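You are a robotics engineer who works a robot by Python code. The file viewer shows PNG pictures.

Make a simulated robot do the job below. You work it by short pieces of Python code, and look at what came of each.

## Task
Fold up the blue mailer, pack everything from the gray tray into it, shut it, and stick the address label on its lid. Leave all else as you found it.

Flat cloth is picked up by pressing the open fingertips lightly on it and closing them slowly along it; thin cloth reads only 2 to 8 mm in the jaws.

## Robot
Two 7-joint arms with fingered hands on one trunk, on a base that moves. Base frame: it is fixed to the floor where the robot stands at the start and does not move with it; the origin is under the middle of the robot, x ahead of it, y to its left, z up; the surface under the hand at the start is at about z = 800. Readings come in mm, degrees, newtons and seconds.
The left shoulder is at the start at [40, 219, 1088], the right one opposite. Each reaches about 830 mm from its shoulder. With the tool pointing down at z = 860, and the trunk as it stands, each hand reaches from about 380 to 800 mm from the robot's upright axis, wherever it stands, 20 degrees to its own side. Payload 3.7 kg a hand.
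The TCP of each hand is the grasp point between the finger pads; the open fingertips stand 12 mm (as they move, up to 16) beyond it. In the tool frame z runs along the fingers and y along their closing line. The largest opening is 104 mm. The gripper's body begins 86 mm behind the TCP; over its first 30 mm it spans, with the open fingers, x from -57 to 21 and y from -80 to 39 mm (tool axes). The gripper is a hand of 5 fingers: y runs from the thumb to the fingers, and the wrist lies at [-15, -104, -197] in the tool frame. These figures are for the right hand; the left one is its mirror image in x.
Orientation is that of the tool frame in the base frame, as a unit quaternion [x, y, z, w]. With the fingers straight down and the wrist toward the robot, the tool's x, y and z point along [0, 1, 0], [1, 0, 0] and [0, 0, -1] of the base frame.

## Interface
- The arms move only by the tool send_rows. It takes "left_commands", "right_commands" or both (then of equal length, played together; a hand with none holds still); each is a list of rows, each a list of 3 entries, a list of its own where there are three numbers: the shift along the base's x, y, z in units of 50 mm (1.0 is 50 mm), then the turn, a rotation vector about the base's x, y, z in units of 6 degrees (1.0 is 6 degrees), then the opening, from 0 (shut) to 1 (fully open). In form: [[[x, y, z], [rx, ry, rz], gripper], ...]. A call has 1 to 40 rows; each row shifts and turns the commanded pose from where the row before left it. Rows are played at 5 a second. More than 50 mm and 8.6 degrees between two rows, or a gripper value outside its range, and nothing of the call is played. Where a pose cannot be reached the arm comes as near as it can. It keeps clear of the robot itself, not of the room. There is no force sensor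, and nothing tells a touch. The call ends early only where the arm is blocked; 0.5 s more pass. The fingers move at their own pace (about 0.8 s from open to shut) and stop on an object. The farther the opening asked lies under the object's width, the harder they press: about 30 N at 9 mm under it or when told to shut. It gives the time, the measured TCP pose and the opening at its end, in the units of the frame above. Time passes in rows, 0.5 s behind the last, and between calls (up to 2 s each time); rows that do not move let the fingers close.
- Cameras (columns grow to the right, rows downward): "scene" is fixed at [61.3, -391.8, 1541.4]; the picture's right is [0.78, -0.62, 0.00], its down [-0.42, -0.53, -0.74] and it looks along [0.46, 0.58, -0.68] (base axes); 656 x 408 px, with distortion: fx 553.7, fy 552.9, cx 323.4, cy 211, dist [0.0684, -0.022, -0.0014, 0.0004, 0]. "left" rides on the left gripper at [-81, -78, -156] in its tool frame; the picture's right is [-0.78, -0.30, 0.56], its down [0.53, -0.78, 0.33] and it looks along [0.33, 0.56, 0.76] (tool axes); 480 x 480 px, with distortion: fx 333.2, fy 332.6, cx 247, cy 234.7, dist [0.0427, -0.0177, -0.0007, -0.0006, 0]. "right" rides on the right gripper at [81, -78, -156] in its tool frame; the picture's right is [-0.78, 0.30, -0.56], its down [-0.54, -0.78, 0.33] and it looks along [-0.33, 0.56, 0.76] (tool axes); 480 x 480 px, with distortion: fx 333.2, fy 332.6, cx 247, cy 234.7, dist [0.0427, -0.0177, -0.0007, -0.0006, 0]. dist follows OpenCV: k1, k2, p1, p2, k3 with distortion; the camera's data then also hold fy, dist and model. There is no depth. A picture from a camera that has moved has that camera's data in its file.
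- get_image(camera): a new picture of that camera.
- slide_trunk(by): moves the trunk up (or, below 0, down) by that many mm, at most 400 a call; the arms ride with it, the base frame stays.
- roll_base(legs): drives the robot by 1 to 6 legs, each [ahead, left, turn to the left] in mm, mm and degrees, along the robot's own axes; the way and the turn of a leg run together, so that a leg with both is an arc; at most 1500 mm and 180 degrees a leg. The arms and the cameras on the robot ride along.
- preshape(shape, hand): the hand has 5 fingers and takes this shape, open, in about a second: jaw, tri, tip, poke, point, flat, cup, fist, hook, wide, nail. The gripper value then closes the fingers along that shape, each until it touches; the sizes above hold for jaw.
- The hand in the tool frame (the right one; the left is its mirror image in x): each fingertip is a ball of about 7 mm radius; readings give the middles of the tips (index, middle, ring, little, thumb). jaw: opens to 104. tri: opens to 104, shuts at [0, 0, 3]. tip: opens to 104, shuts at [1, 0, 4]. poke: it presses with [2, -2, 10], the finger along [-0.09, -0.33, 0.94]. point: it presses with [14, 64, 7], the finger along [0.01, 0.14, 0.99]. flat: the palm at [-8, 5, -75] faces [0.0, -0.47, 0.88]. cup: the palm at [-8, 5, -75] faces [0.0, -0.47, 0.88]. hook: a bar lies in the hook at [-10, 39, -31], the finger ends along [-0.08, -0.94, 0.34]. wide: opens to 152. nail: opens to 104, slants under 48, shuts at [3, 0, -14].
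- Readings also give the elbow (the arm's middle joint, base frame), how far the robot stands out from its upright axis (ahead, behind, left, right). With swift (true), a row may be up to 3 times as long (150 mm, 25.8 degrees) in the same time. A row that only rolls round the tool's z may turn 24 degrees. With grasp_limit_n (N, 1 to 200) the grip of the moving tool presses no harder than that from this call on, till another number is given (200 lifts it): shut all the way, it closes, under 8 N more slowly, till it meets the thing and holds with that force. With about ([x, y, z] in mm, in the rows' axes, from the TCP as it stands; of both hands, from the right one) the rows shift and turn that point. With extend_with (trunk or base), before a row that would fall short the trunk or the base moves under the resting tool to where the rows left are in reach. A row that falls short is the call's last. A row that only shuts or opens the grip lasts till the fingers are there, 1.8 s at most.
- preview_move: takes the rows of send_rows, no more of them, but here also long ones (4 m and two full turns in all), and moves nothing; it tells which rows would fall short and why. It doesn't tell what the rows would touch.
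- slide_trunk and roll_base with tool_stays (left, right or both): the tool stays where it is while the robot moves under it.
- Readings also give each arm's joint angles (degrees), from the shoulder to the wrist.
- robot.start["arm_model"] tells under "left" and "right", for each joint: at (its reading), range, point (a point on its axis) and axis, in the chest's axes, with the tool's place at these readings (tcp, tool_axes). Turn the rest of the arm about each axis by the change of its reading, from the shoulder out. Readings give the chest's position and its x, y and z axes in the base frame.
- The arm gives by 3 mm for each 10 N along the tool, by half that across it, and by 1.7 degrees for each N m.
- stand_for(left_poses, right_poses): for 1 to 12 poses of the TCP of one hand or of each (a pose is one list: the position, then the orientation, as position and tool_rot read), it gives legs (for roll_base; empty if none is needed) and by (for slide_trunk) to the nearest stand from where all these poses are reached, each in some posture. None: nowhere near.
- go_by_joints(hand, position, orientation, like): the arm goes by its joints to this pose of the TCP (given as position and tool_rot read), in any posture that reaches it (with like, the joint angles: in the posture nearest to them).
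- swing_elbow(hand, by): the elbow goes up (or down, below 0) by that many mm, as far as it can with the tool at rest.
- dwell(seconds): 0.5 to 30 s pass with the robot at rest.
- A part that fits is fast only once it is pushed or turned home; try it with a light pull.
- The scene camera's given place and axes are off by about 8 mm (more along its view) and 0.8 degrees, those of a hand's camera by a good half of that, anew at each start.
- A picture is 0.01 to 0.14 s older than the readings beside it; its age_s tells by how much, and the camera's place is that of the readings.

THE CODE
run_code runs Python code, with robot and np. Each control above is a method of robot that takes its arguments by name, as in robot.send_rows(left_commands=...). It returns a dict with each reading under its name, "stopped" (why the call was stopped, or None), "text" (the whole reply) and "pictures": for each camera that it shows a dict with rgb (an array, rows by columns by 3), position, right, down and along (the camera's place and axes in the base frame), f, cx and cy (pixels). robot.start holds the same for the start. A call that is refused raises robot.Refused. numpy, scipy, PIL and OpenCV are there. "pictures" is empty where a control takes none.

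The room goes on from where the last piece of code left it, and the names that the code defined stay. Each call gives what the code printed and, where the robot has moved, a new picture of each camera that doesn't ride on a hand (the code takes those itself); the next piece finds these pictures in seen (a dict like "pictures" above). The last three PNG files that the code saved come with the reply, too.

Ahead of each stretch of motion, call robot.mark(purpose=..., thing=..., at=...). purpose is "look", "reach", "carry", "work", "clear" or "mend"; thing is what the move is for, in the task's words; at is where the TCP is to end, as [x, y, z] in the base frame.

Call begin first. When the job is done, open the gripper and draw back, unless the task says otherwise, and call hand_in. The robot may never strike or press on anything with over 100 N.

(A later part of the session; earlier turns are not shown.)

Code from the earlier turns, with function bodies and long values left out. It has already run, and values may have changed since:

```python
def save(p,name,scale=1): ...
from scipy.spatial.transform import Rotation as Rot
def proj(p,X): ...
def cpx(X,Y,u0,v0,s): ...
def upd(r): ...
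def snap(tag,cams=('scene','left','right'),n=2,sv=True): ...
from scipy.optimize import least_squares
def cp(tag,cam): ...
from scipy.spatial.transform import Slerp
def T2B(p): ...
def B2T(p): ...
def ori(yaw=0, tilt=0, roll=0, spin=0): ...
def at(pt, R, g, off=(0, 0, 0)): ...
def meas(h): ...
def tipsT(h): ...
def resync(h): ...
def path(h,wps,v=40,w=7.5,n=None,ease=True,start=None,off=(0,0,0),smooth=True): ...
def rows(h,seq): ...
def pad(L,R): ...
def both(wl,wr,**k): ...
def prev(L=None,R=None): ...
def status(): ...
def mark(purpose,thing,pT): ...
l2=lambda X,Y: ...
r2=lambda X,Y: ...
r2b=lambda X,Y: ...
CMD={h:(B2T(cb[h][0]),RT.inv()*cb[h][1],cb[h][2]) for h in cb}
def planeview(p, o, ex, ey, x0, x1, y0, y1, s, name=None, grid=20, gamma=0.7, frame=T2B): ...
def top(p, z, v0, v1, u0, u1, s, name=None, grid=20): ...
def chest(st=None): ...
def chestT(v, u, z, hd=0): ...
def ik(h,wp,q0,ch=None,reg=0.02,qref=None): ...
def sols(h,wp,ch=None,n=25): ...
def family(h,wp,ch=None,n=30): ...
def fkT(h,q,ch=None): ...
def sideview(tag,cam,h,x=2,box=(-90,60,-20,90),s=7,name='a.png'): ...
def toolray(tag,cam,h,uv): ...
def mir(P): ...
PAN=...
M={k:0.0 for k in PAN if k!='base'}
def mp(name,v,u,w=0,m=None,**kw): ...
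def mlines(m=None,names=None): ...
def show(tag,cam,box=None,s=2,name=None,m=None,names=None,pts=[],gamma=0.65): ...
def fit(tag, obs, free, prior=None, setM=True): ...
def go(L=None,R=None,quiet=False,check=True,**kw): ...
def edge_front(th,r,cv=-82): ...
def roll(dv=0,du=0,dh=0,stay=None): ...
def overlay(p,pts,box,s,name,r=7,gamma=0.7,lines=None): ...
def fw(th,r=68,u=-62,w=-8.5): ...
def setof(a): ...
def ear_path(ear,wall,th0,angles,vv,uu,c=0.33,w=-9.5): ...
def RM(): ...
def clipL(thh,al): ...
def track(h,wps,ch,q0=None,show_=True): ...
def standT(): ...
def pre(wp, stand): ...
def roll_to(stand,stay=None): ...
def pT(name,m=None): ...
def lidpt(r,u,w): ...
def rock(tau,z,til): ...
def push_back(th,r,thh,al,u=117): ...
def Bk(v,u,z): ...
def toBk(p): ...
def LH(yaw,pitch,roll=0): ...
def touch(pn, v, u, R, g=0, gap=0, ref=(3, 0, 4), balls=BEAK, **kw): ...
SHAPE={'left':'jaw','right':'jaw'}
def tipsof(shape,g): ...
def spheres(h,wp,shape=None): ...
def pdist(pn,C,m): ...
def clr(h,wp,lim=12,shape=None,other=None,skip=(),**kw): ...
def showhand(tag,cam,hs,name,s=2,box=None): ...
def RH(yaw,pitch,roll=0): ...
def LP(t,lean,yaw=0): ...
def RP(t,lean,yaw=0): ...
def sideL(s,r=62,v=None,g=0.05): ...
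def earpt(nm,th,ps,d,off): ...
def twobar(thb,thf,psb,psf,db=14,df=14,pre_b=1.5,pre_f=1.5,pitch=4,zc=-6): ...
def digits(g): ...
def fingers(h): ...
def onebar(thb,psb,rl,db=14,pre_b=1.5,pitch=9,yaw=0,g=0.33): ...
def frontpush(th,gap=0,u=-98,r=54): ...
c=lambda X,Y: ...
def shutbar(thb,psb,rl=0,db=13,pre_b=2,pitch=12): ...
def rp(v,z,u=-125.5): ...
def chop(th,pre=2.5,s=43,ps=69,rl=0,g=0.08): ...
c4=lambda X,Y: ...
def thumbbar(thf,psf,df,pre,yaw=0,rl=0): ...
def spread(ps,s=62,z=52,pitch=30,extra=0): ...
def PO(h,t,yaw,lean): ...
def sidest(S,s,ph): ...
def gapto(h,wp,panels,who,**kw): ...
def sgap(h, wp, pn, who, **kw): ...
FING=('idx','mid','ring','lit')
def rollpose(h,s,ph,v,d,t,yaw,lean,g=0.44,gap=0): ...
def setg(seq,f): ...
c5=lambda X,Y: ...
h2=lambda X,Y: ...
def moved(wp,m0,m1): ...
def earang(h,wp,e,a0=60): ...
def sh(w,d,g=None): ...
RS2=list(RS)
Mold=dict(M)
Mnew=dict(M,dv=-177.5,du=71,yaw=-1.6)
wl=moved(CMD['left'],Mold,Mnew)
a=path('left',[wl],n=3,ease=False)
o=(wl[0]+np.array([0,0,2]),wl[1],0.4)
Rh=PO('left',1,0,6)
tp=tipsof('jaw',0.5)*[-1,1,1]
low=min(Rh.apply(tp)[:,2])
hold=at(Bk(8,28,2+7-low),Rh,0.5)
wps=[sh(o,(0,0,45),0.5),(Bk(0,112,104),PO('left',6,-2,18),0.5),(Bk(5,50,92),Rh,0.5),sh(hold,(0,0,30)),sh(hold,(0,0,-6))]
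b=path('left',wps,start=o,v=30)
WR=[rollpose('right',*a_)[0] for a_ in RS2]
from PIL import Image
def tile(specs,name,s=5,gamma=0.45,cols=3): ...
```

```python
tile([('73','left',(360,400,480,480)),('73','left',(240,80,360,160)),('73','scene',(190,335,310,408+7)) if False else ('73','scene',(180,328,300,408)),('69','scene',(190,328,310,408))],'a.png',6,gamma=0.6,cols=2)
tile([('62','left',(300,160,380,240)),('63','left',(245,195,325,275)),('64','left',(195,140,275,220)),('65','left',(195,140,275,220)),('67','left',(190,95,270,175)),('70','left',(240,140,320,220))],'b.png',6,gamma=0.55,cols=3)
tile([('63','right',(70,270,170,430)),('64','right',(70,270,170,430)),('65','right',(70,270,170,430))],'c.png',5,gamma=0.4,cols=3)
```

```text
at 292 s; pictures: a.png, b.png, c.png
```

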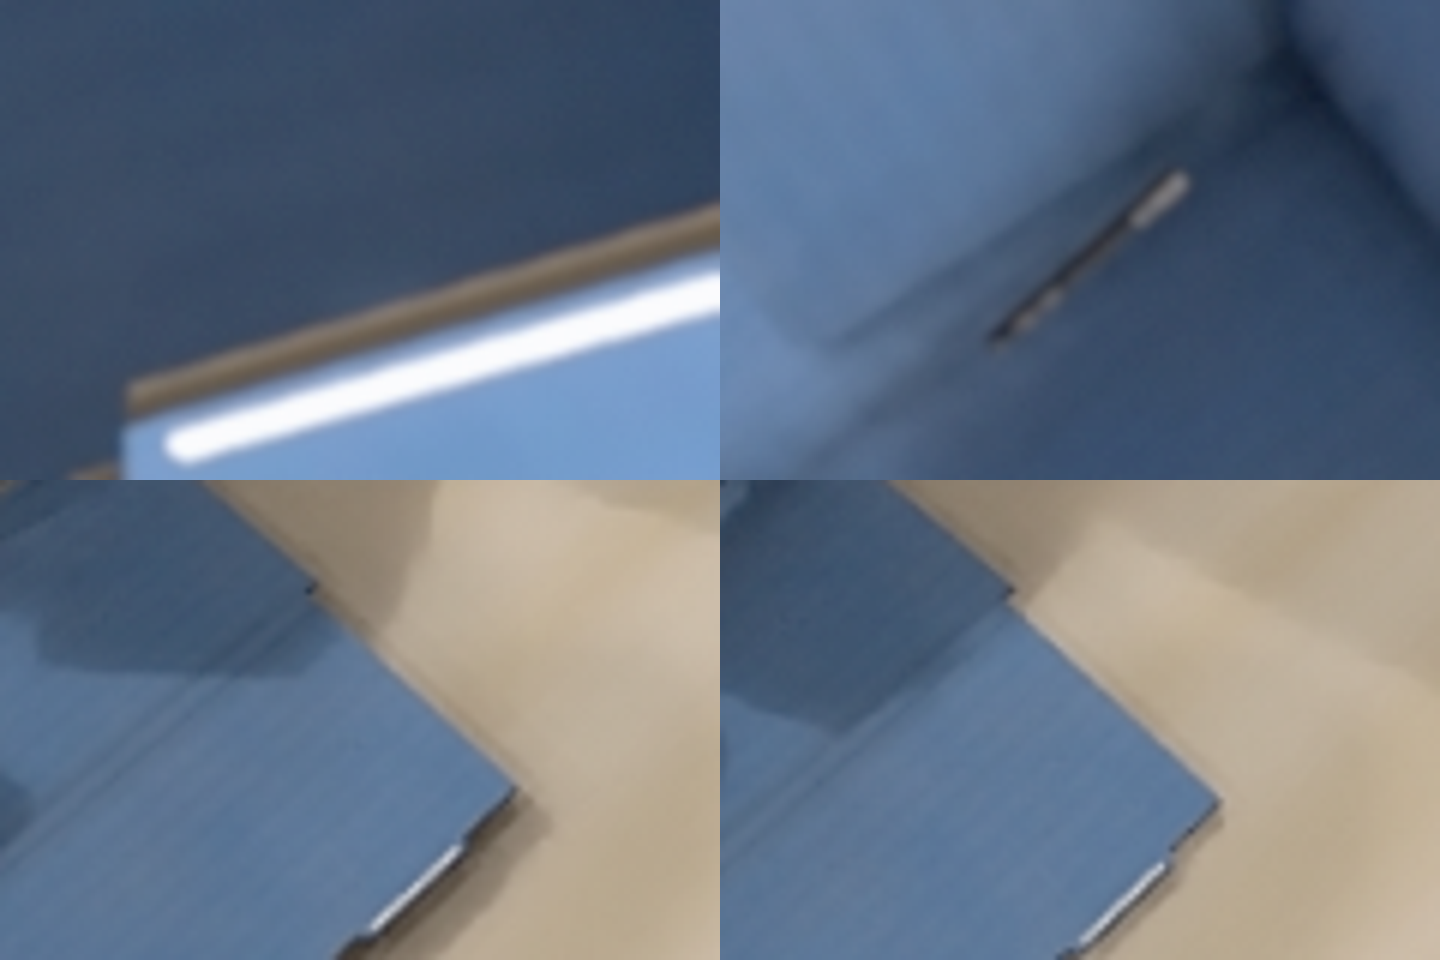

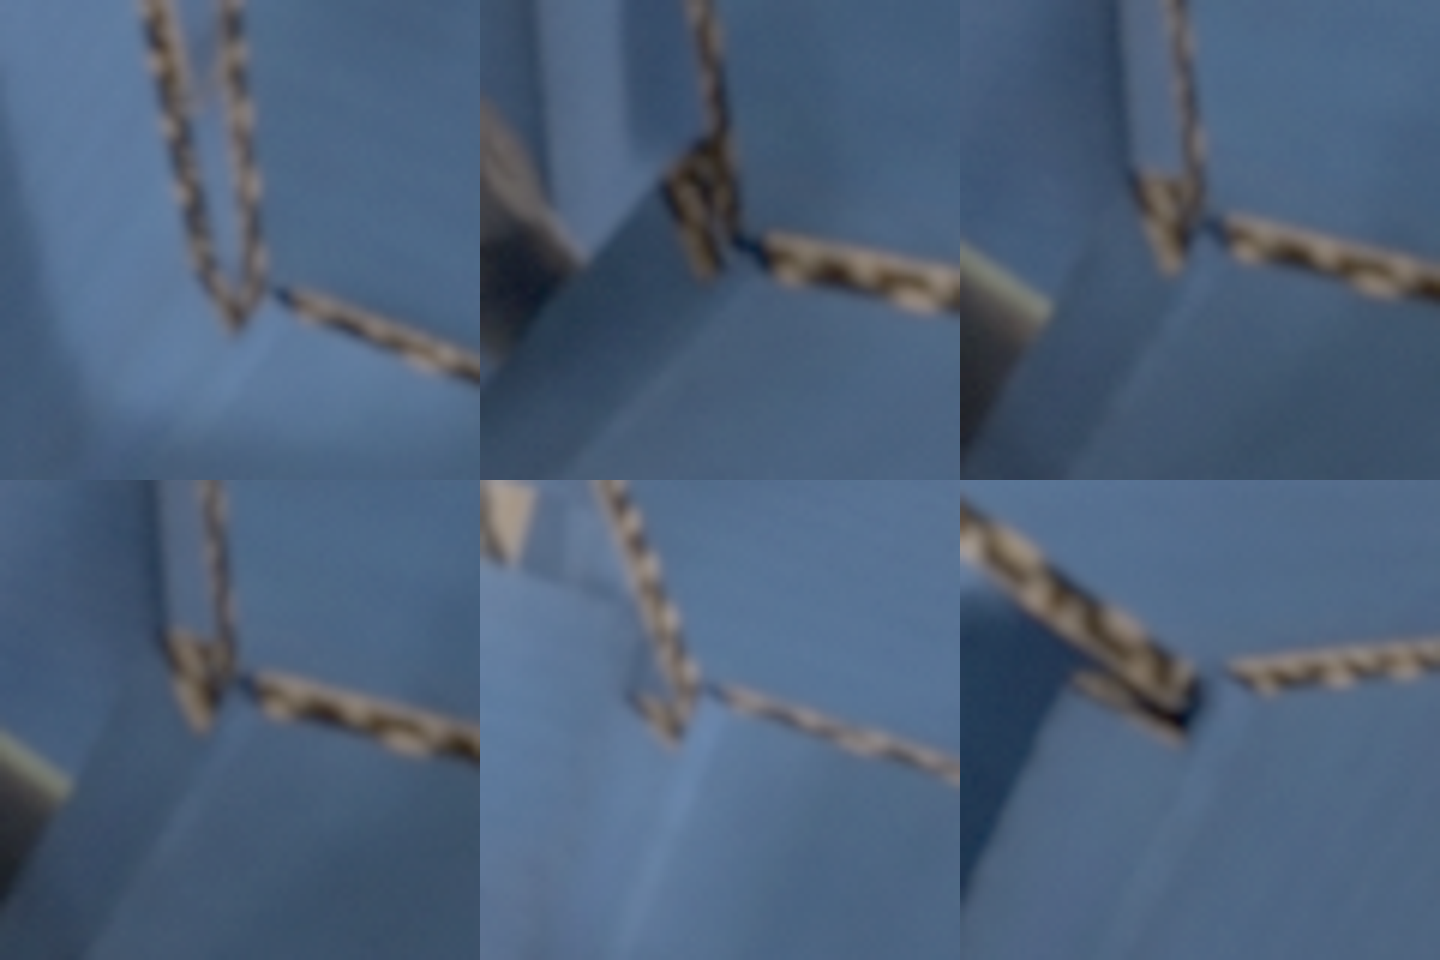

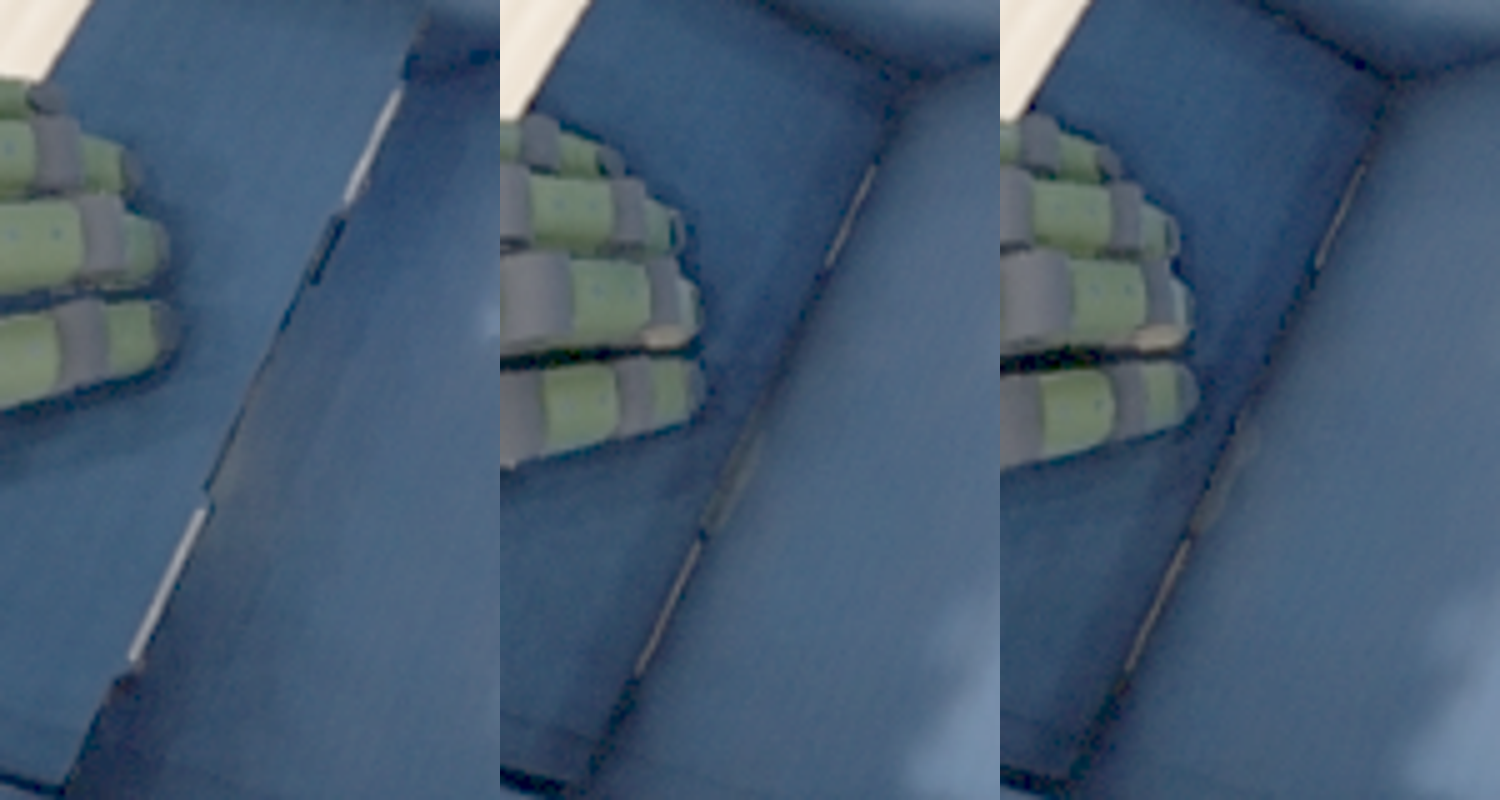

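```python
Msave=dict(M)
m65=dict(M,dv=-157,du=-16.5,yaw=-0.4,back=92,front=90,sL=90,tL=90,iL=90)
# align the model on the left camera's near corners
def px(X,Y,ox,oy,box,s): return np.array([box[0]+(X-ox)/s-0.5+0.5/s,box[1]+(Y-oy)/s-0.5+0.5/s])
p=cp('65','left')
def pr(p,pt): return proj(p,T2B(pt))[0]
A=px(238,685,0,480,(195,140),6)   # top of outer wall's front edge
Bq=px(207,728,0,480,(195,140),6); Cq=px(168,640,0,480,(195,140),6)
print(A,Bq,Cq)
for t in (50,60,70,80,90,100):
    m=dict(m65,tL=t,iL=180-t)
    a=pr(p,mp('sL',-86.5,210,0,m)); b=pr(p,mp('tL',-83,210,0,m)); c_=pr(p,mp('tL',-83,216.5,0,m))
    print(t,np.round(b-a,1),np.round(c_-b,1))
print('obs',np.round(Bq-A,1),np.round(Cq-Bq,1))
for cam in('right','scene'):
    p=cp('65',cam); o=mp('base',-45,126,1,m65)
    print(cam,np.round(pr(p,o),1),'d/du',np.round(pr(p,o+[0,1,0])-pr(p,o),2),'d/dz',np.round(pr(p,o+[0,0,1])-pr(p,o),2),'d/dv',np.round(pr(p,o+[1,0,0])-pr(p,o),2))
tile([(t,'scene',(62,285,112,325)) for t in('63','64','65')],'a.png',10,gamma=0.4,cols=3)
tile([(t,'scene',(22,270,72,310)) for t in('66','67','69','71','72','73')],'b.png',10,gamma=0.4,cols=3)
tile([(t,'right',(20,240,100,330)) for t in('66','67','68')],'c.png',6,gamma=0.4,cols=3)
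```

```text
[234.25 173.75] [229.08333333 180.91666667] [222.58333333 166.25      ]
50 [-4.7  8. ] [-14.1 -15.8]
60 [-4.7  8. ] [-11.3 -16.5]
70 [-4.7  8. ] [ -8.2 -16.8]
80 [-4.7  8. ] [ -4.8 -16.6]
90 [-4.7  8. ] [ -1.4 -15.9]
100 [-4.7  8. ] [  2.  -14.8]
obs [-5.2  7.2] [ -6.5 -14.7]
right [103.1 389.9] d/du [-0.4  -0.05] d/dz [-0.8  -0.28] d/dv [ 0.44 -0.96]
scene [ 82.5 303.1] d/du [-0.35 -0.32] d/dz [-0.18 -0.38] d/dv [ 0.55 -0.38]
at 292 s; pictures: a.png, b.png, c.png
```

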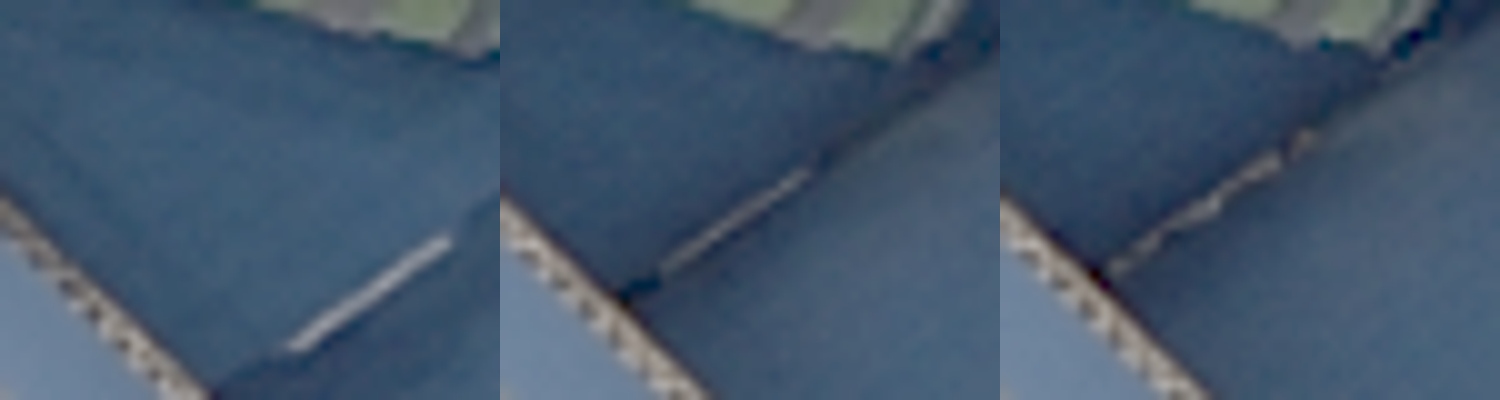

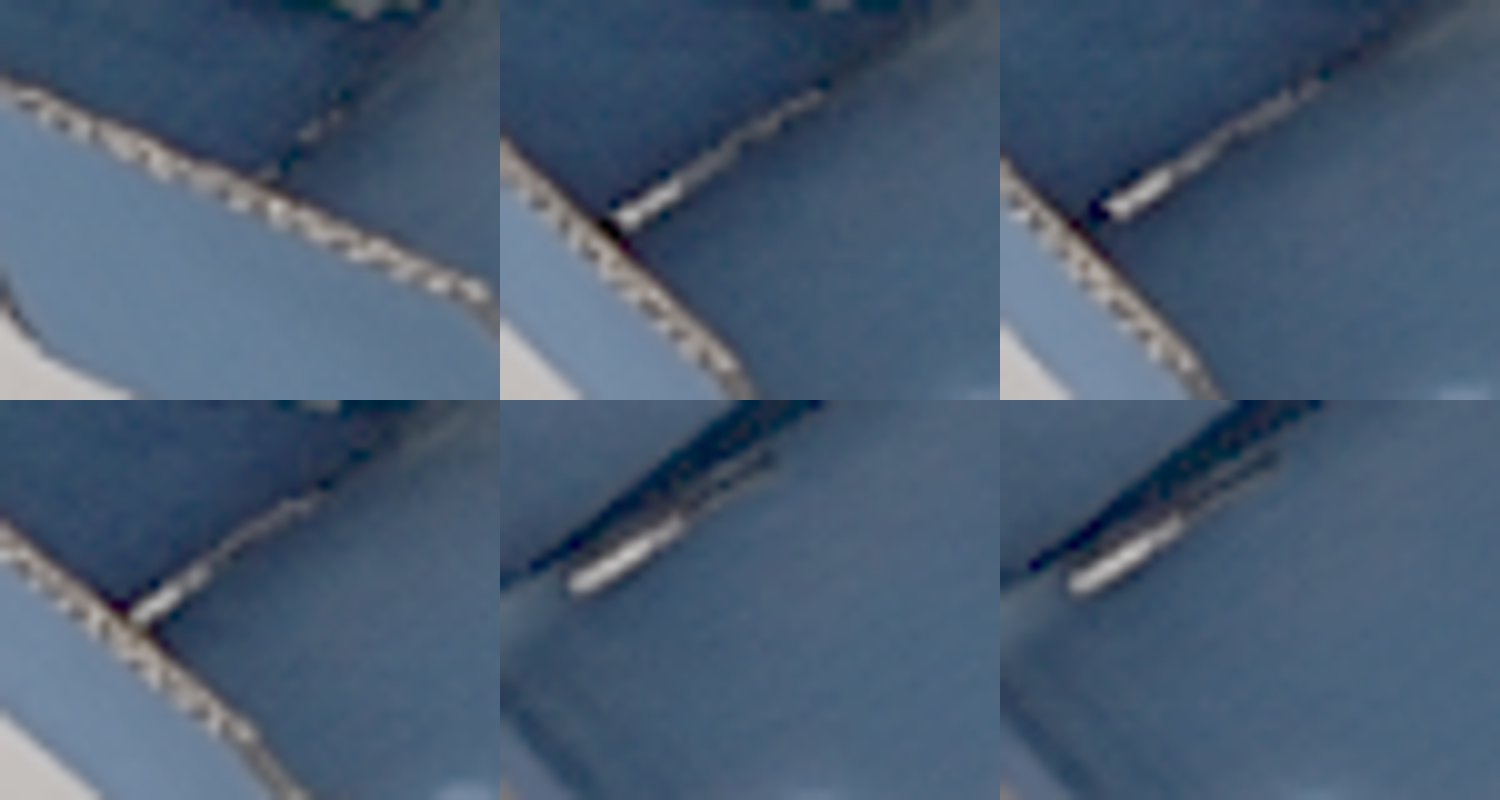

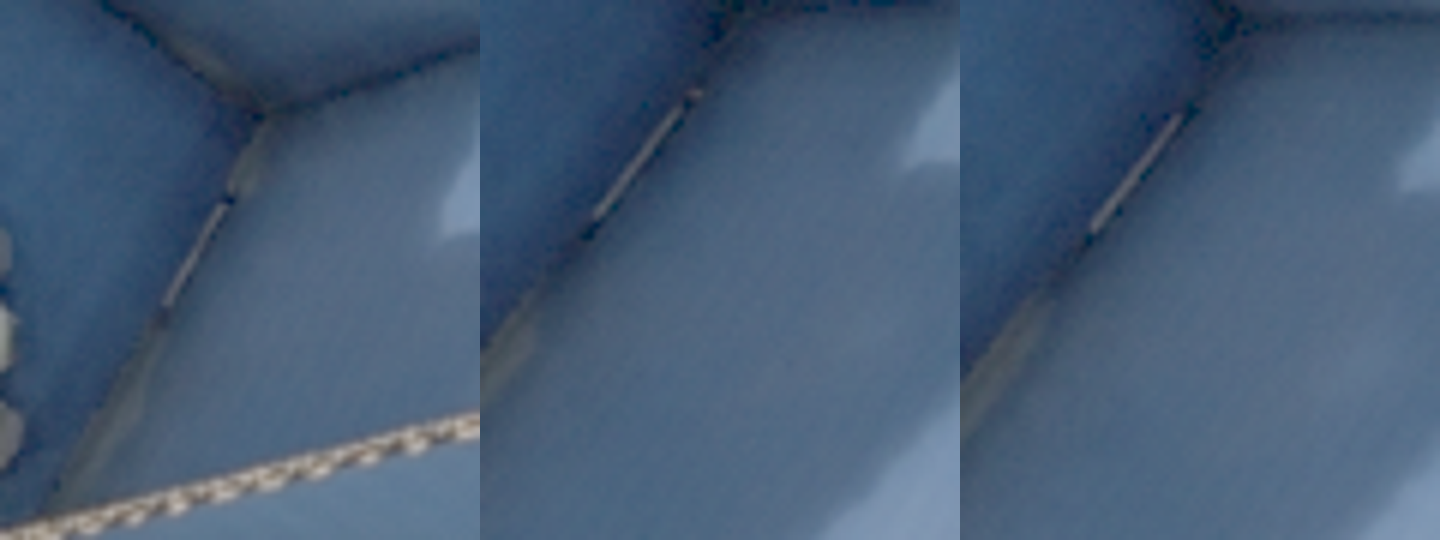

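```python
snap('74',sv=False,n=3)
M.update(front=72,back=60,lid=0,sL=60,tL=55,iL=55)
obs=[('scene','flL',301.5,190,h2(210,234)),('scene','flR',301.5,-190,h2(513,438)),('scene','flR',238.5,-190,h2(494,512)),('scene','front',-163.5,-129.5,h2(155,740)),
('scene','iR',79.6,-293,h2(533,761)),('scene','sR',86.5,-210,h2(466,690)),('scene','back',163.5,-129.5,h2(416,556)),('scene','back',163.5,129.5,h2(230,405)),('scene','sR',86.5,-133,h2(402,635)),('scene','sR',-86.5,-133,h2(211,783)),
('right','front',-163.5,-129.5,h2(356,256)),('right','sR',-86.5,-133,h2(301,416)),
('left','front',-163.5,-129.5,h2(617,5)),('left','front',-163.5,11.5,h2(868,257)),('left','front',-163.5,-11.5,h2(806,196)),('left','base',-85.5,-129.5,h2(670,174))]
fit('74',obs,['dv','du','yaw','back','front','lid','sR'])
fit('74',[('scene','eFR',-146,-210,h2(264,663)),('left','eFR',-146,-210,h2(441,182))],['eFR'])
fit('74',[('scene','eBR',146,-210,h2(334,610)),('scene','eBR',92,-210,h2(322,662)),('left','eBR',146,-210,h2(318,262)),('left','eBR',92,-210,h2(443,281))],['eBR'])
fit('74',[('scene','eFL',-146,210,h2(83,482)),('scene','eFL',-92,210,h2(112,522))],['eFL'])
show('74','scene',(0,180,200,380),5,'scene.png',gamma=0.5); overlay(cp('74','scene'),[],(0,180,200,380),5,'a.png',gamma=0.5); show('74','left')
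```

```text
{'dv': -176.5, 'du': 78.2, 'yaw': -2.2, 'back': 67.2, 'front': 75.6, 'lid': -2.1, 'sR': -0.6} res [2.4 1.5 1.5 1.3 0.8 0.7 1.6 1.7 1.2 0.8 1.5 2.1 5.5 1.5 0.1 2.2]
{'eFR': 89.7} res [2.8 2.7]
{'eBR': 83.4} res [0.4 2.7 2.4 2.2]
{'eFL': 94.9} res [2.3 2.7]
at 292 s; pictures: scene.png, a.png, left.png
```

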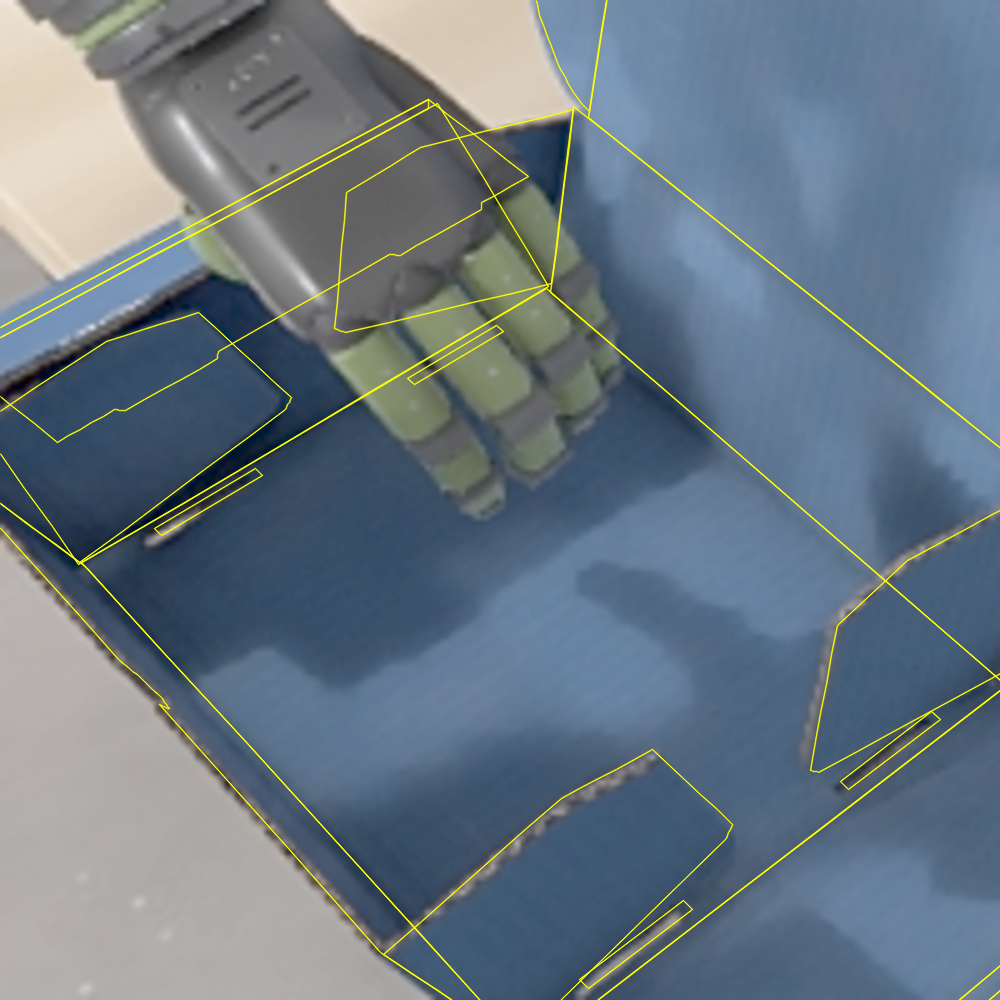

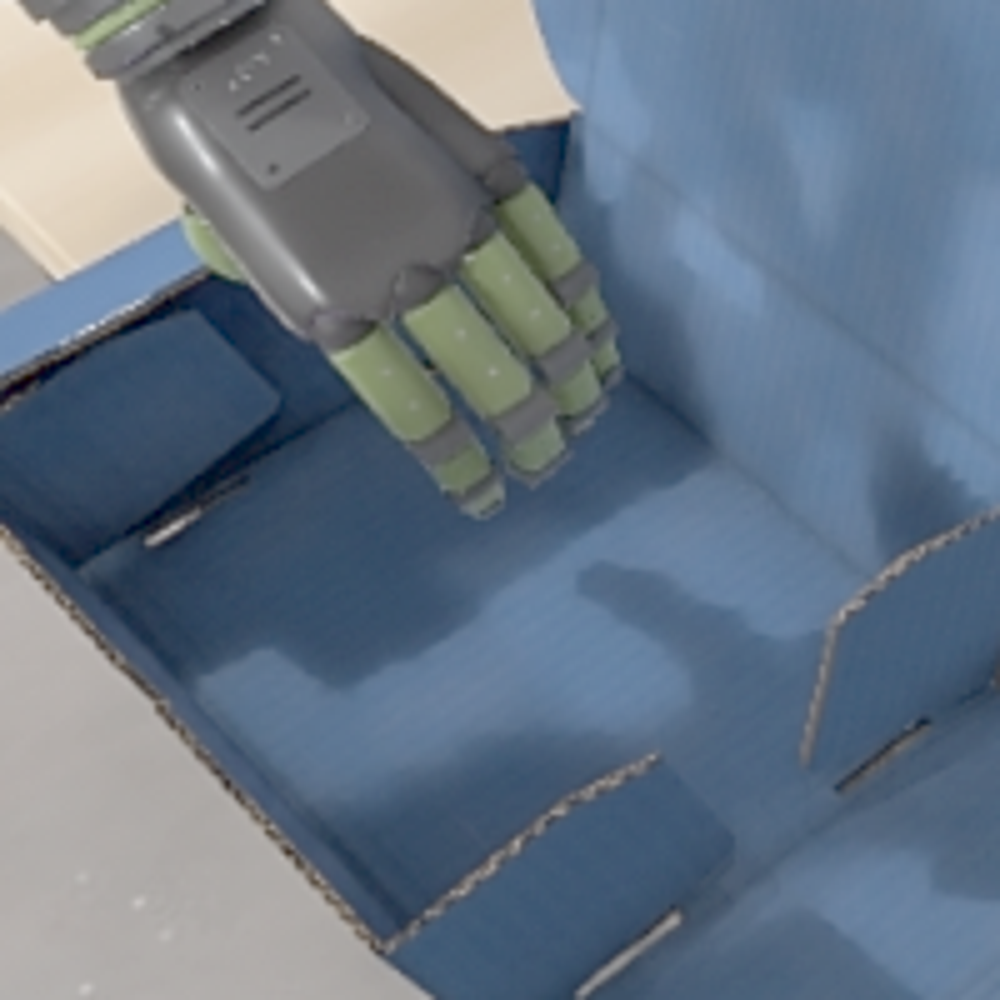

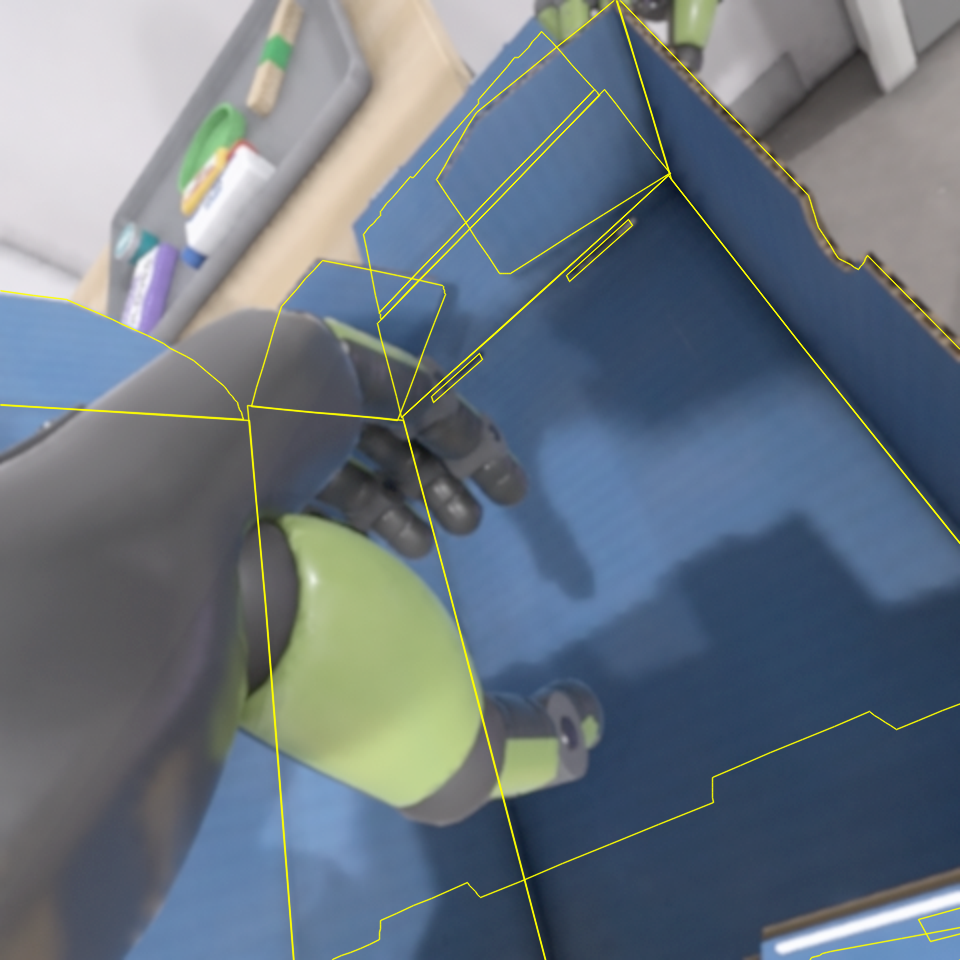

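```python
c5=lambda X,Y: cpx(X,Y,0,180,5)
def fitside(tag,S,obs,x0):
    cams={o[0]:cp(tag,o[0]) for o in obs}
    def res(x):
        st=sidest(S,*x); return np.concatenate([proj(cams[c_],T2B(mp(pn,v,u,0,**st)))[0]-uv for c_,pn,v,u,uv in obs])
    s=least_squares(res,x0); print(np.round(s.x,1),np.round(np.linalg.norm(s.fun.reshape(-1,2),axis=1),1)); M.update(sidest(S,*s.x))
fitside('74','L',[('scene','iL',-32,295,c5(130,308)),('scene','iL',-58,295,c5(45,352)),('left','iL',-30,296.5,h2(763,935))],[65,80])
print(np.round(toBk(mp('iL',0,293))),np.round(toBk(mp('iL',0,216.5))))
for e in('eFL','eBL'):
    sg=1 if e[1]=='B' else -1
    print(e,np.round(toBk(mp(e,sg*146,210))),np.round(toBk(mp(e,sg*158.3,185.5))),np.round(toBk(mp(e,sg*162,129.5))))
show('74','scene',(0,180,200,380),5,'scene.png',gamma=0.5); show('74','left')
```

```text
[ 45.2 111.3] [7.7 8.3 3.1]
[ -0. 116.  93.] [  0. 186.  62.]
eFL [-23. 123.  80.] [-50. 125.  85.] [-104.  130.   75.]
eBL [ 35. 130.  88.] [ 62. 130.  90.] [115. 130.  72.]
at 292 s; pictures: scene.png, left.png
```

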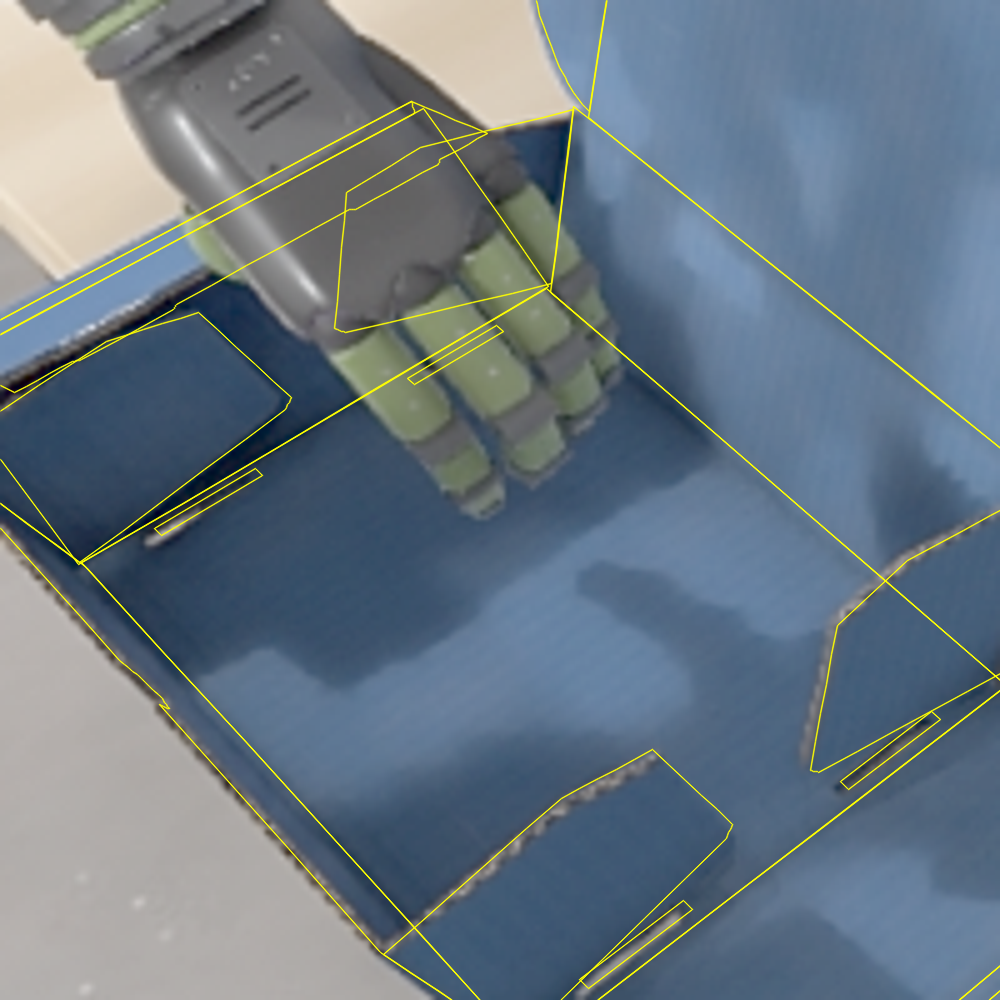

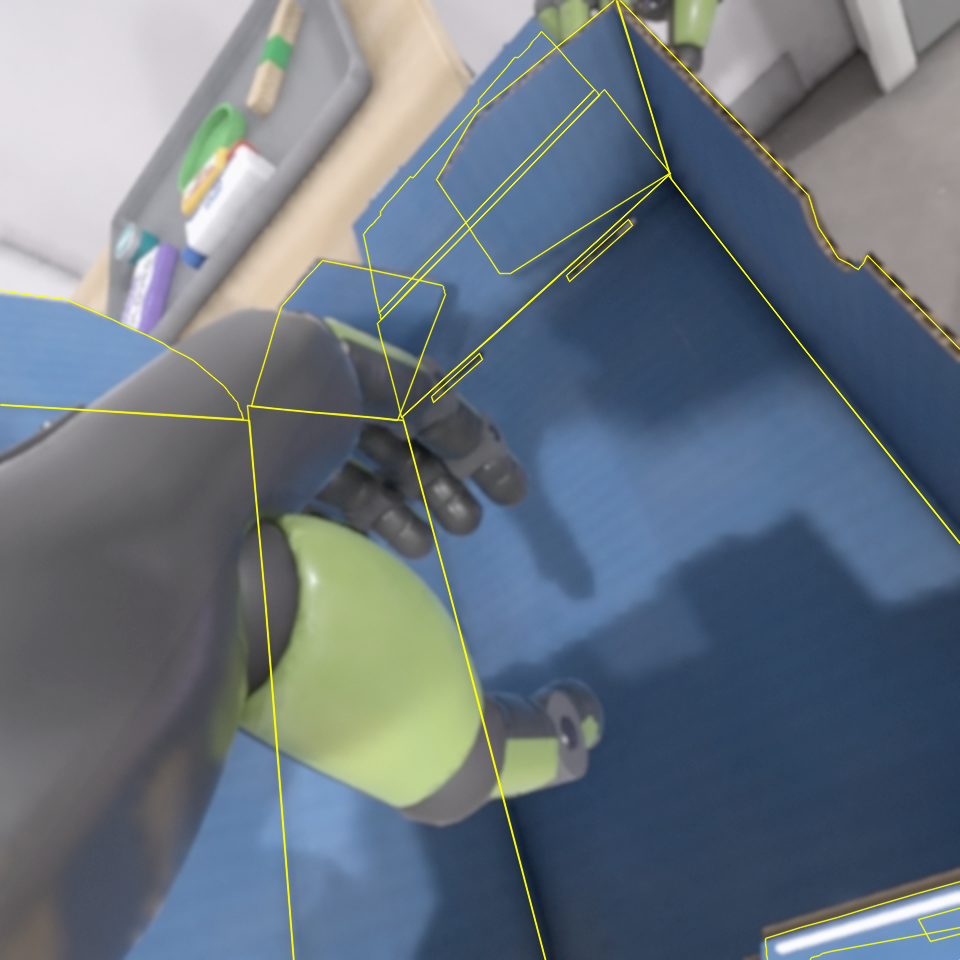

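```python
M.update(sidest('L',47,108)); M['eBL']=90
print(FING)
SHAPE['right']='tip'
for g in(0.65,0.12):
    N,C,r=spheres('right',(np.zeros(3),Rot.identity(),g))
    print(g,[(n_,np.round(c_).astype(int).tolist(),round(r_,1)) for n_,c_,r_ in zip(N,C,r) if n_.startswith(('idx','th')) or n_ in('mid6','mid3','lit3')])
def clipR(f,b,pitch=10,cross=13,x0=None,s=0.5):
    st=dict(front=f,back=b)
    pf=toBk(mp('eFR',-(158.3-12.3*s),-(185.5+24.5*s),0,**st)); pb=toBk(mp('eBR',158.3-12.3*s,-(185.5+24.5*s),0,**st))
    u=(pf[1]+pb[1])/2+cross-4
    g=np.clip(((pb[0]-pf[0])/2-3*(f+b-140)/40-7.5-3)/52,0,1); v=(pb[0]+pf[0])/2
    def mk(x): return at(Bk(v,u,x[0]),RH(0,pitch,x[1]),g)
    def res(x): return [gapto('right',mk(x),['eFR'],('th',),**st),gapto('right',mk(x),['eBR'],('idx',),**st)]
    o=least_squares(res,[(pf[2]+pb[2])/2+12,0]); return mk(o.x),np.round([v,u,*o.x,g],2),np.round(o.fun,1)
for f,b in[(75.6,67.2),(80,74),(85,82),(91,91)]:
    w,x,e=clipR(f,b); print(f,b,x,e,clr('right',w,lim=8,front=f,back=b))
SHAPE['right']='jaw'
```

```text
('idx', 'mid', 'ring', 'lit')
0.65 [('idx0', [10, 31, -76], np.float64(10.5)), ('idx1', [8, 34, -63], np.float64(9.9)), ('idx2', [7, 37, -49], np.float64(9.3)), ('idx3', [5, 39, -36], np.float64(8.8)), ('idx4', [3, 40, -23], np.float64(8.2)), ('idx5', [1, 41, -9], np.float64(7.6)), ('idx6', [0, 41, 4], np.float64(7.0)), ('mid3', [-9, 10, -38], np.float64(8.0)), ('lit3', [-42, 6, -46], np.float64(8.0)), ('th0', [0, -29, -90], np.float64(20.0)), ('th1', [0, -34, -75], np.float64(20.0)), ('th2', [0, -37, -59], np.float64(18.0)), ('th3', [0, -41, -44], np.float64(12.0)), ('th4', [0, -43, -28], np.float64(10.5)), ('th5', [0, -43, -13], np.float64(9.5)), ('th6', [0, -42, 2], np.float64(7.0))]
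0.12 [('idx0', [10, 31, -76], np.float64(10.5)), ('idx1', [8, 30, -63], np.float64(9.9)), ('idx2', [7, 28, -49], np.float64(9.3)), ('idx3', [5, 25, -36], np.float64(8.8)), ('idx4', [4, 22, -23], np.float64(8.2)), ('idx5', [2, 18, -9], np.float64(7.6)), ('idx6', [1, 13, 4], np.float64(7.0)), ('mid3', [-9, 10, -38], np.float64(8.0)), ('lit3', [-42, 6, -46], np.float64(8.0)), ('th0', [0, -29, -90], np.float64(20.0)), ('th1', [0, -29, -75], np.float64(20.0)), ('th2', [0, -28, -59], np.float64(18.0)), ('th3', [0, -27, -44], np.float64(12.0)), ('th4', [0, -24, -28], np.float64(10.5)), ('th5', [0, -20, -13], np.float64(9.5)), ('th6', [0, -14, 3], np.float64(7.0))]
75.6 67.2 [   6.43 -124.56   96.62    1.15    0.61] [8.7 3.2] eBR:idx5 3
80 74 [   4.42 -124.56   93.06    0.72    0.44] [8.3 5.2] eBR:idx5 5
85 82 [   2.16 -124.56   86.49    5.42    0.25] [7.9 4.1] eFR:th5 8, eBR:idx5 4
91 91 [ 2.2000e-01 -1.2456e+02  7.8400e+01  6.1000e+00  5.0000e-02] [5.4 5.8] eFR:th5 5, eBR:idx5 6
at 292 s; pictures: none, as the robot has not moved
```

```python
SHAPE['right']='tip'
def clipR(f,b,g,pitch=10,cross=13,s=0.5):
    st=dict(front=f,back=b)
    pf=toBk(mp('eFR',-(158.3-12.3*s),-(185.5+24.5*s),0,**st)); pb=toBk(mp('eBR',158.3-12.3*s,-(185.5+24.5*s),0,**st))
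    u=(pf[1]+pb[1])/2+cross-4; v=(pb[0]+pf[0])/2
    z=(pf[2]+pb[2])/2+14; ro=0
    mk=lambda: at(Bk(v,u,z),RH(0,pitch,ro),g)
    hw=12+52*g
    sgn=np.sign(RH(0,pitch,5).apply([0,1,0])[2])
    for k in range(30):
        a=gapto('right',mk(),['eFR'],('th',),**st); b_=gapto('right',mk(),['eBR'],('idx',),**st)
        z-=0.4*(a+b_); ro+=sgn*0.5*np.degrees((a-b_)/(2*hw))
    return mk(),np.round([v,u,z,ro,g],2),np.round([a,b_],1),np.round(pf),np.round(pb)
CL=[]
for f,b,g in[(75.6,67.2,0.64),(80,74,0.48),(85,82,0.28),(91,91,0.06)]:
    w,*x=clipR(f,b,g); CL.append(w); print(f,b,*x,clr('right',w,lim=8,front=f,back=b))
SHAPE['right']='jaw'
```

```text
75.6 67.2 [   6.43 -124.56   89.67   -3.9     0.64] [ 0. -0.] [ -36. -130.   83.] [  49. -137.   89.] eFR:th5 0, eBR:idx5 -0
80 74 [   4.42 -124.56   85.57   -3.16    0.48] [ 0. -0.] [ -30. -130.   78.] [  39. -137.   84.] eFR:th5 0, eBR:idx5 -0
85 82 [   2.16 -124.56   79.76   -0.79    0.28] [ 0. -0.] [ -23. -130.   73.] [  28. -137.   76.] eFR:th5 0, eBR:idx5 -0
91 91 [ 2.2000e-01 -1.2456e+02  7.1680e+01  5.6200e+00  6.0000e-02] [0. 0.] [ -16. -130.   66.] [  17. -137.   66.] eFR:th5 -0, eBR:idx5 -0
at 292 s; pictures: none, as the robot has not moved
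```

```python
def thumbpose(h,s,fu,v,t,yaw,lean,g,ph=108,gap=0):
    S='L' if h=='left' else 'R'; sg=1 if h=='left' else -1; st=sidest(S,s,ph); R=PO(h,t,yaw,lean)
    tip=tipsof('jaw',g)[4]*[-sg,1,1]; p=mp('s'+S,v,sg*fu,0,**st); n=mp('s'+S,v,sg*fu,-1,**st)-p
    o=20
    for k in range(25): o-=0.8*(gapto(h,at(p+n*o,R,g,tip),['s'+S,'t'+S],('th',),**st)-gap)
    return at(p+n*o,R,g,tip),st
GL=0.5
up=dict(front=91,back=91)
LA=[]
for s,fu,t,yaw,lean,ph in[(47,196,54,14,26,108),(60,194,47,14,27,110),(75,190,38,14,28,108),(90,186,24,14,30,112)]:
    w,st=thumbpose('left',s,fu,-4,t,yaw,lean,GL,ph); LA.append(w); print(s,np.round(w[0]),clr('left',w,lim=14,**st,**up))
preA=sh(LA[0],(0,20,4))
print('pre',clr('left',preA,lim=14))
Lw=[(Bk(4,40,125),PO('left',8,4,12),GL),(Bk(0,120,152),PO('left',28,9,20),GL),(Bk(-4,190,125),PO('left',46,13,25),GL),preA]
SL=path('left',Lw,v=34)
SHAPE['right']='tip'; CL=[clipR(f,b,g,cross=17)[0] for f,b,g in[(75.6,67.2,0.64),(80,74,0.48),(85,82,0.28),(91,91,0.06)]]; SHAPE['right']='jaw'
pc=sh(CL[0],(0,-48,20),0.44)
Rm=Slerp([0,1],Rot.concatenate([pc[1],CMD['right'][1]]))
Rw=[(np.array([-308,-168,-28.]),Rm(1),0.44),(np.array([-292,-165,45.]),Rm(0.75),0.44),(np.array([-230,-130,100.]),Rm(0.3),0.44),pc]
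SR=path('right',Rw,v=34,w=8.3)
print(len(SL),len(SR)); SL=path('left',Lw,n=len(SR))
for a_,b_ in zip(SL,SR): print(np.round(a_[0]),clr('left',a_,lim=14),'|',np.round(b_[0]),clr('right',b_,lim=12))
t=prev(SL+LA[:1],SR+[SR[-1]])
```

```text
47 [-182.  240.   68.] eFL:idx6 12, sL:th6 -0, tL:th5 3, iL:idx6 -7
60 [-182.  225.   74.] eFL:idx6 14, sL:th6 -0, tL:th5 5, iL:idx6 -0
75 [-180.  206.   75.] sL:th6 0, tL:th5 8, iL:idx6 1
90 [-177.  188.   68.] eFL:th6 10, eBL:th6 6, sL:th6 0, tL:th4 9, iL:idx6 4
pre sL:th6 12, tL:th6 12, iL:idx6 5
10 14
[-170.  109.   89.]  | [-294. -168.  -42.] iR:lit6 1
[-171.  113.  112.]  | [-308. -168.  -25.] iR:lit6 10
[-171.  120.  127.]  | [-304. -167.    2.] 
[-171.  133.  137.]  | [-297. -166.   30.] 
[-172.  152.  144.]  | [-290. -164.   49.] 
[-172.  173.  149.]  | [-280. -160.   64.] 
[-172.  193.  152.]  | [-269. -154.   77.] 
[-172.  213.  151.]  | [-256. -146.   87.] 
[-172.  238.  145.]  | [-242. -138.   95.] 
[-173.  258.  137.]  | [-228. -129.  101.] 
[-173.  268.  126.]  | [-213. -119.  104.] 
[-176.  268.  108.]  | [-197. -107.  108.] 
[-180.  264.   85.] sL:th6 14, tL:th6 13 | [-183.  -96.  109.] 
[-182.  260.   72.] sL:th6 12, tL:th6 12, iL:idx6 5 | [-175.  -90.  109.] 
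every row is in reach
left fingertips at the last pose, as now bent (base frame): [[88.0, 408.0, 888.0], [102.0, 415.0, 896.0], [114.0, 423.0, 905.0], [118.0, 434.0, 920.0], [98.0, 456.0, 844.0]]
right fingertips at the last pose, as now bent (base frame): [[199.0, 122.0, 915.0], [199.0, 119.0, 898.0], [201.0, 113.0, 882.0], [205.0, 99.0, 869.0], [139.0, 110.0, 910.0]]
at 292 s; pictures: scene
```

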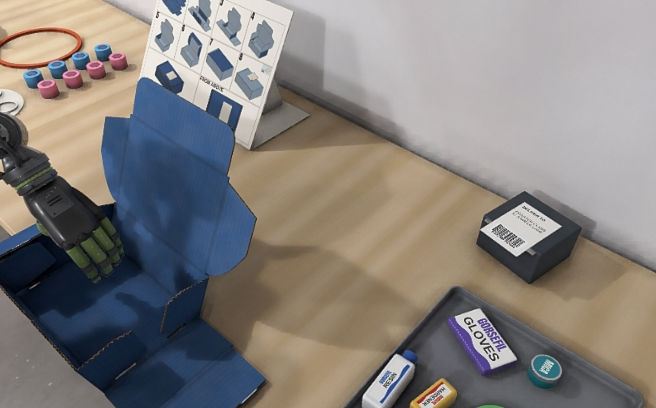

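```python
LAS=[(47,198,68,14,24,108),(60,195,54,14,26,110),(75,190,40,14,28,108),(90,186,24,14,30,112)]
LA=[]
for s,fu,t,yaw,lean,ph in LAS:
    w,st=thumbpose('left',s,fu,-4,t,yaw,lean,GL,ph); LA.append(w); print(s,np.round(w[0]),clr('left',w,lim=14,**st,**up))
preA=sh(LA[0],(0,22,4))
Lw=[(Bk(4,40,125),PO('left',8,4,12),GL),(Bk(0,120,150),PO('left',32,9,20),GL),(Bk(-4,192,125),PO('left',56,13,24),GL),preA]
Rw=[(np.array([-310,-168,-45.]),Rm(1),0.44),(np.array([-296,-165,45.]),Rm(0.75),0.44),(np.array([-230,-130,100.]),Rm(0.3),0.44),pc]
SR=path('right',Rw,v=34,w=8.3); SL=path('left',Lw,n=len(SR))
for a_,b_ in zip(SL,SR): print(np.round(a_[0]),clr('left',a_,lim=14),'|',np.round(b_[0]),clr('right',b_,lim=12))
mark('mend','walls of the blue mailer',pc[0])
ok=go(SL,SR,quiet=True)
if ok:
    upd(robot.preshape(shape='tip',hand='right')); SHAPE['right']='tip'; resync('right'); CMD['right']=(CMD['right'][0],CMD['right'][1],1.0)
status()
snap('75',sv=False)
show('75','scene',(0,100,400,408),3,'scene.png'); show('75','left'); show('75','right')
```

```text
47 [-184.  248.   73.] sL:th6 -0, tL:th5 6, iL:idx6 8
60 [-183.  229.   77.] sL:th6 0, tL:th5 6, iL:idx6 7
75 [-181.  207.   75.] sL:th6 -0, tL:th5 8, iL:idx6 3
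90 [-177.  188.   68.] eFL:th6 10, eBL:th6 6, sL:th6 0, tL:th4 9, iL:idx6 4
[-170.  109.   91.]  | [-297. -168.  -49.] iR:lit6 9
[-171.  115.  117.]  | [-310. -168.  -41.] iR:lit6 11
[-171.  124.  130.]  | [-306. -167.   -9.] iR:lit6 11
[-171.  140.  139.]  | [-300. -166.   29.] 
[-172.  160.  145.]  | [-293. -164.   51.] 
[-172.  180.  149.]  | [-283. -160.   66.] 
[-172.  199.  150.]  | [-271. -154.   78.] 
[-172.  220.  148.]  | [-257. -146.   88.] 
[-172.  242.  143.]  | [-242. -137.   96.] 
[-173.  261.  136.]  | [-227. -128.  101.] 
[-173.  270.  127.]  | [-212. -119.  105.] 
[-176.  270.  111.]  | [-197. -107.  108.] 
[-181.  270.   90.] sL:th6 14, tL:th6 13 | [-182.  -96.  109.] 
[-184.  270.   77.]  | [-175.  -90.  109.] 
t 296.6 stopped None base [-353.3, 118.7, 11.7] chest z 1090.7
left T [-183.7  270.8   78.3] dev [0.7 0.4 1.2] rot [0.4 0.3 0.2] w 52.2 q [64, 56, -93, 60, 17, 87, 35]
    idx [-197.2  251.6  103. ] mid [-182.2  255.3  109.9] thumb [-172.9  282.6   48. ] tool [-5.7, 33.4, 3.5] [-0.3, -34.0, 4.0]
right T [-175.1  -90.   111.4] dev [0. 0. 0.] rot [0. 0. 0.] w 103.1 q [42, 59, -59, 106, 135, -10, 13]
    idx [-117.   -89.4  110.9] mid [-179.3 -134.7  110.5] thumb [-233.8  -85.8  112.2] tool [0.6, 58.1, 2.7] [0.5, -58.8, 2.0]
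at 297 s; pictures: scene, scene.png, left.png, right.png
```

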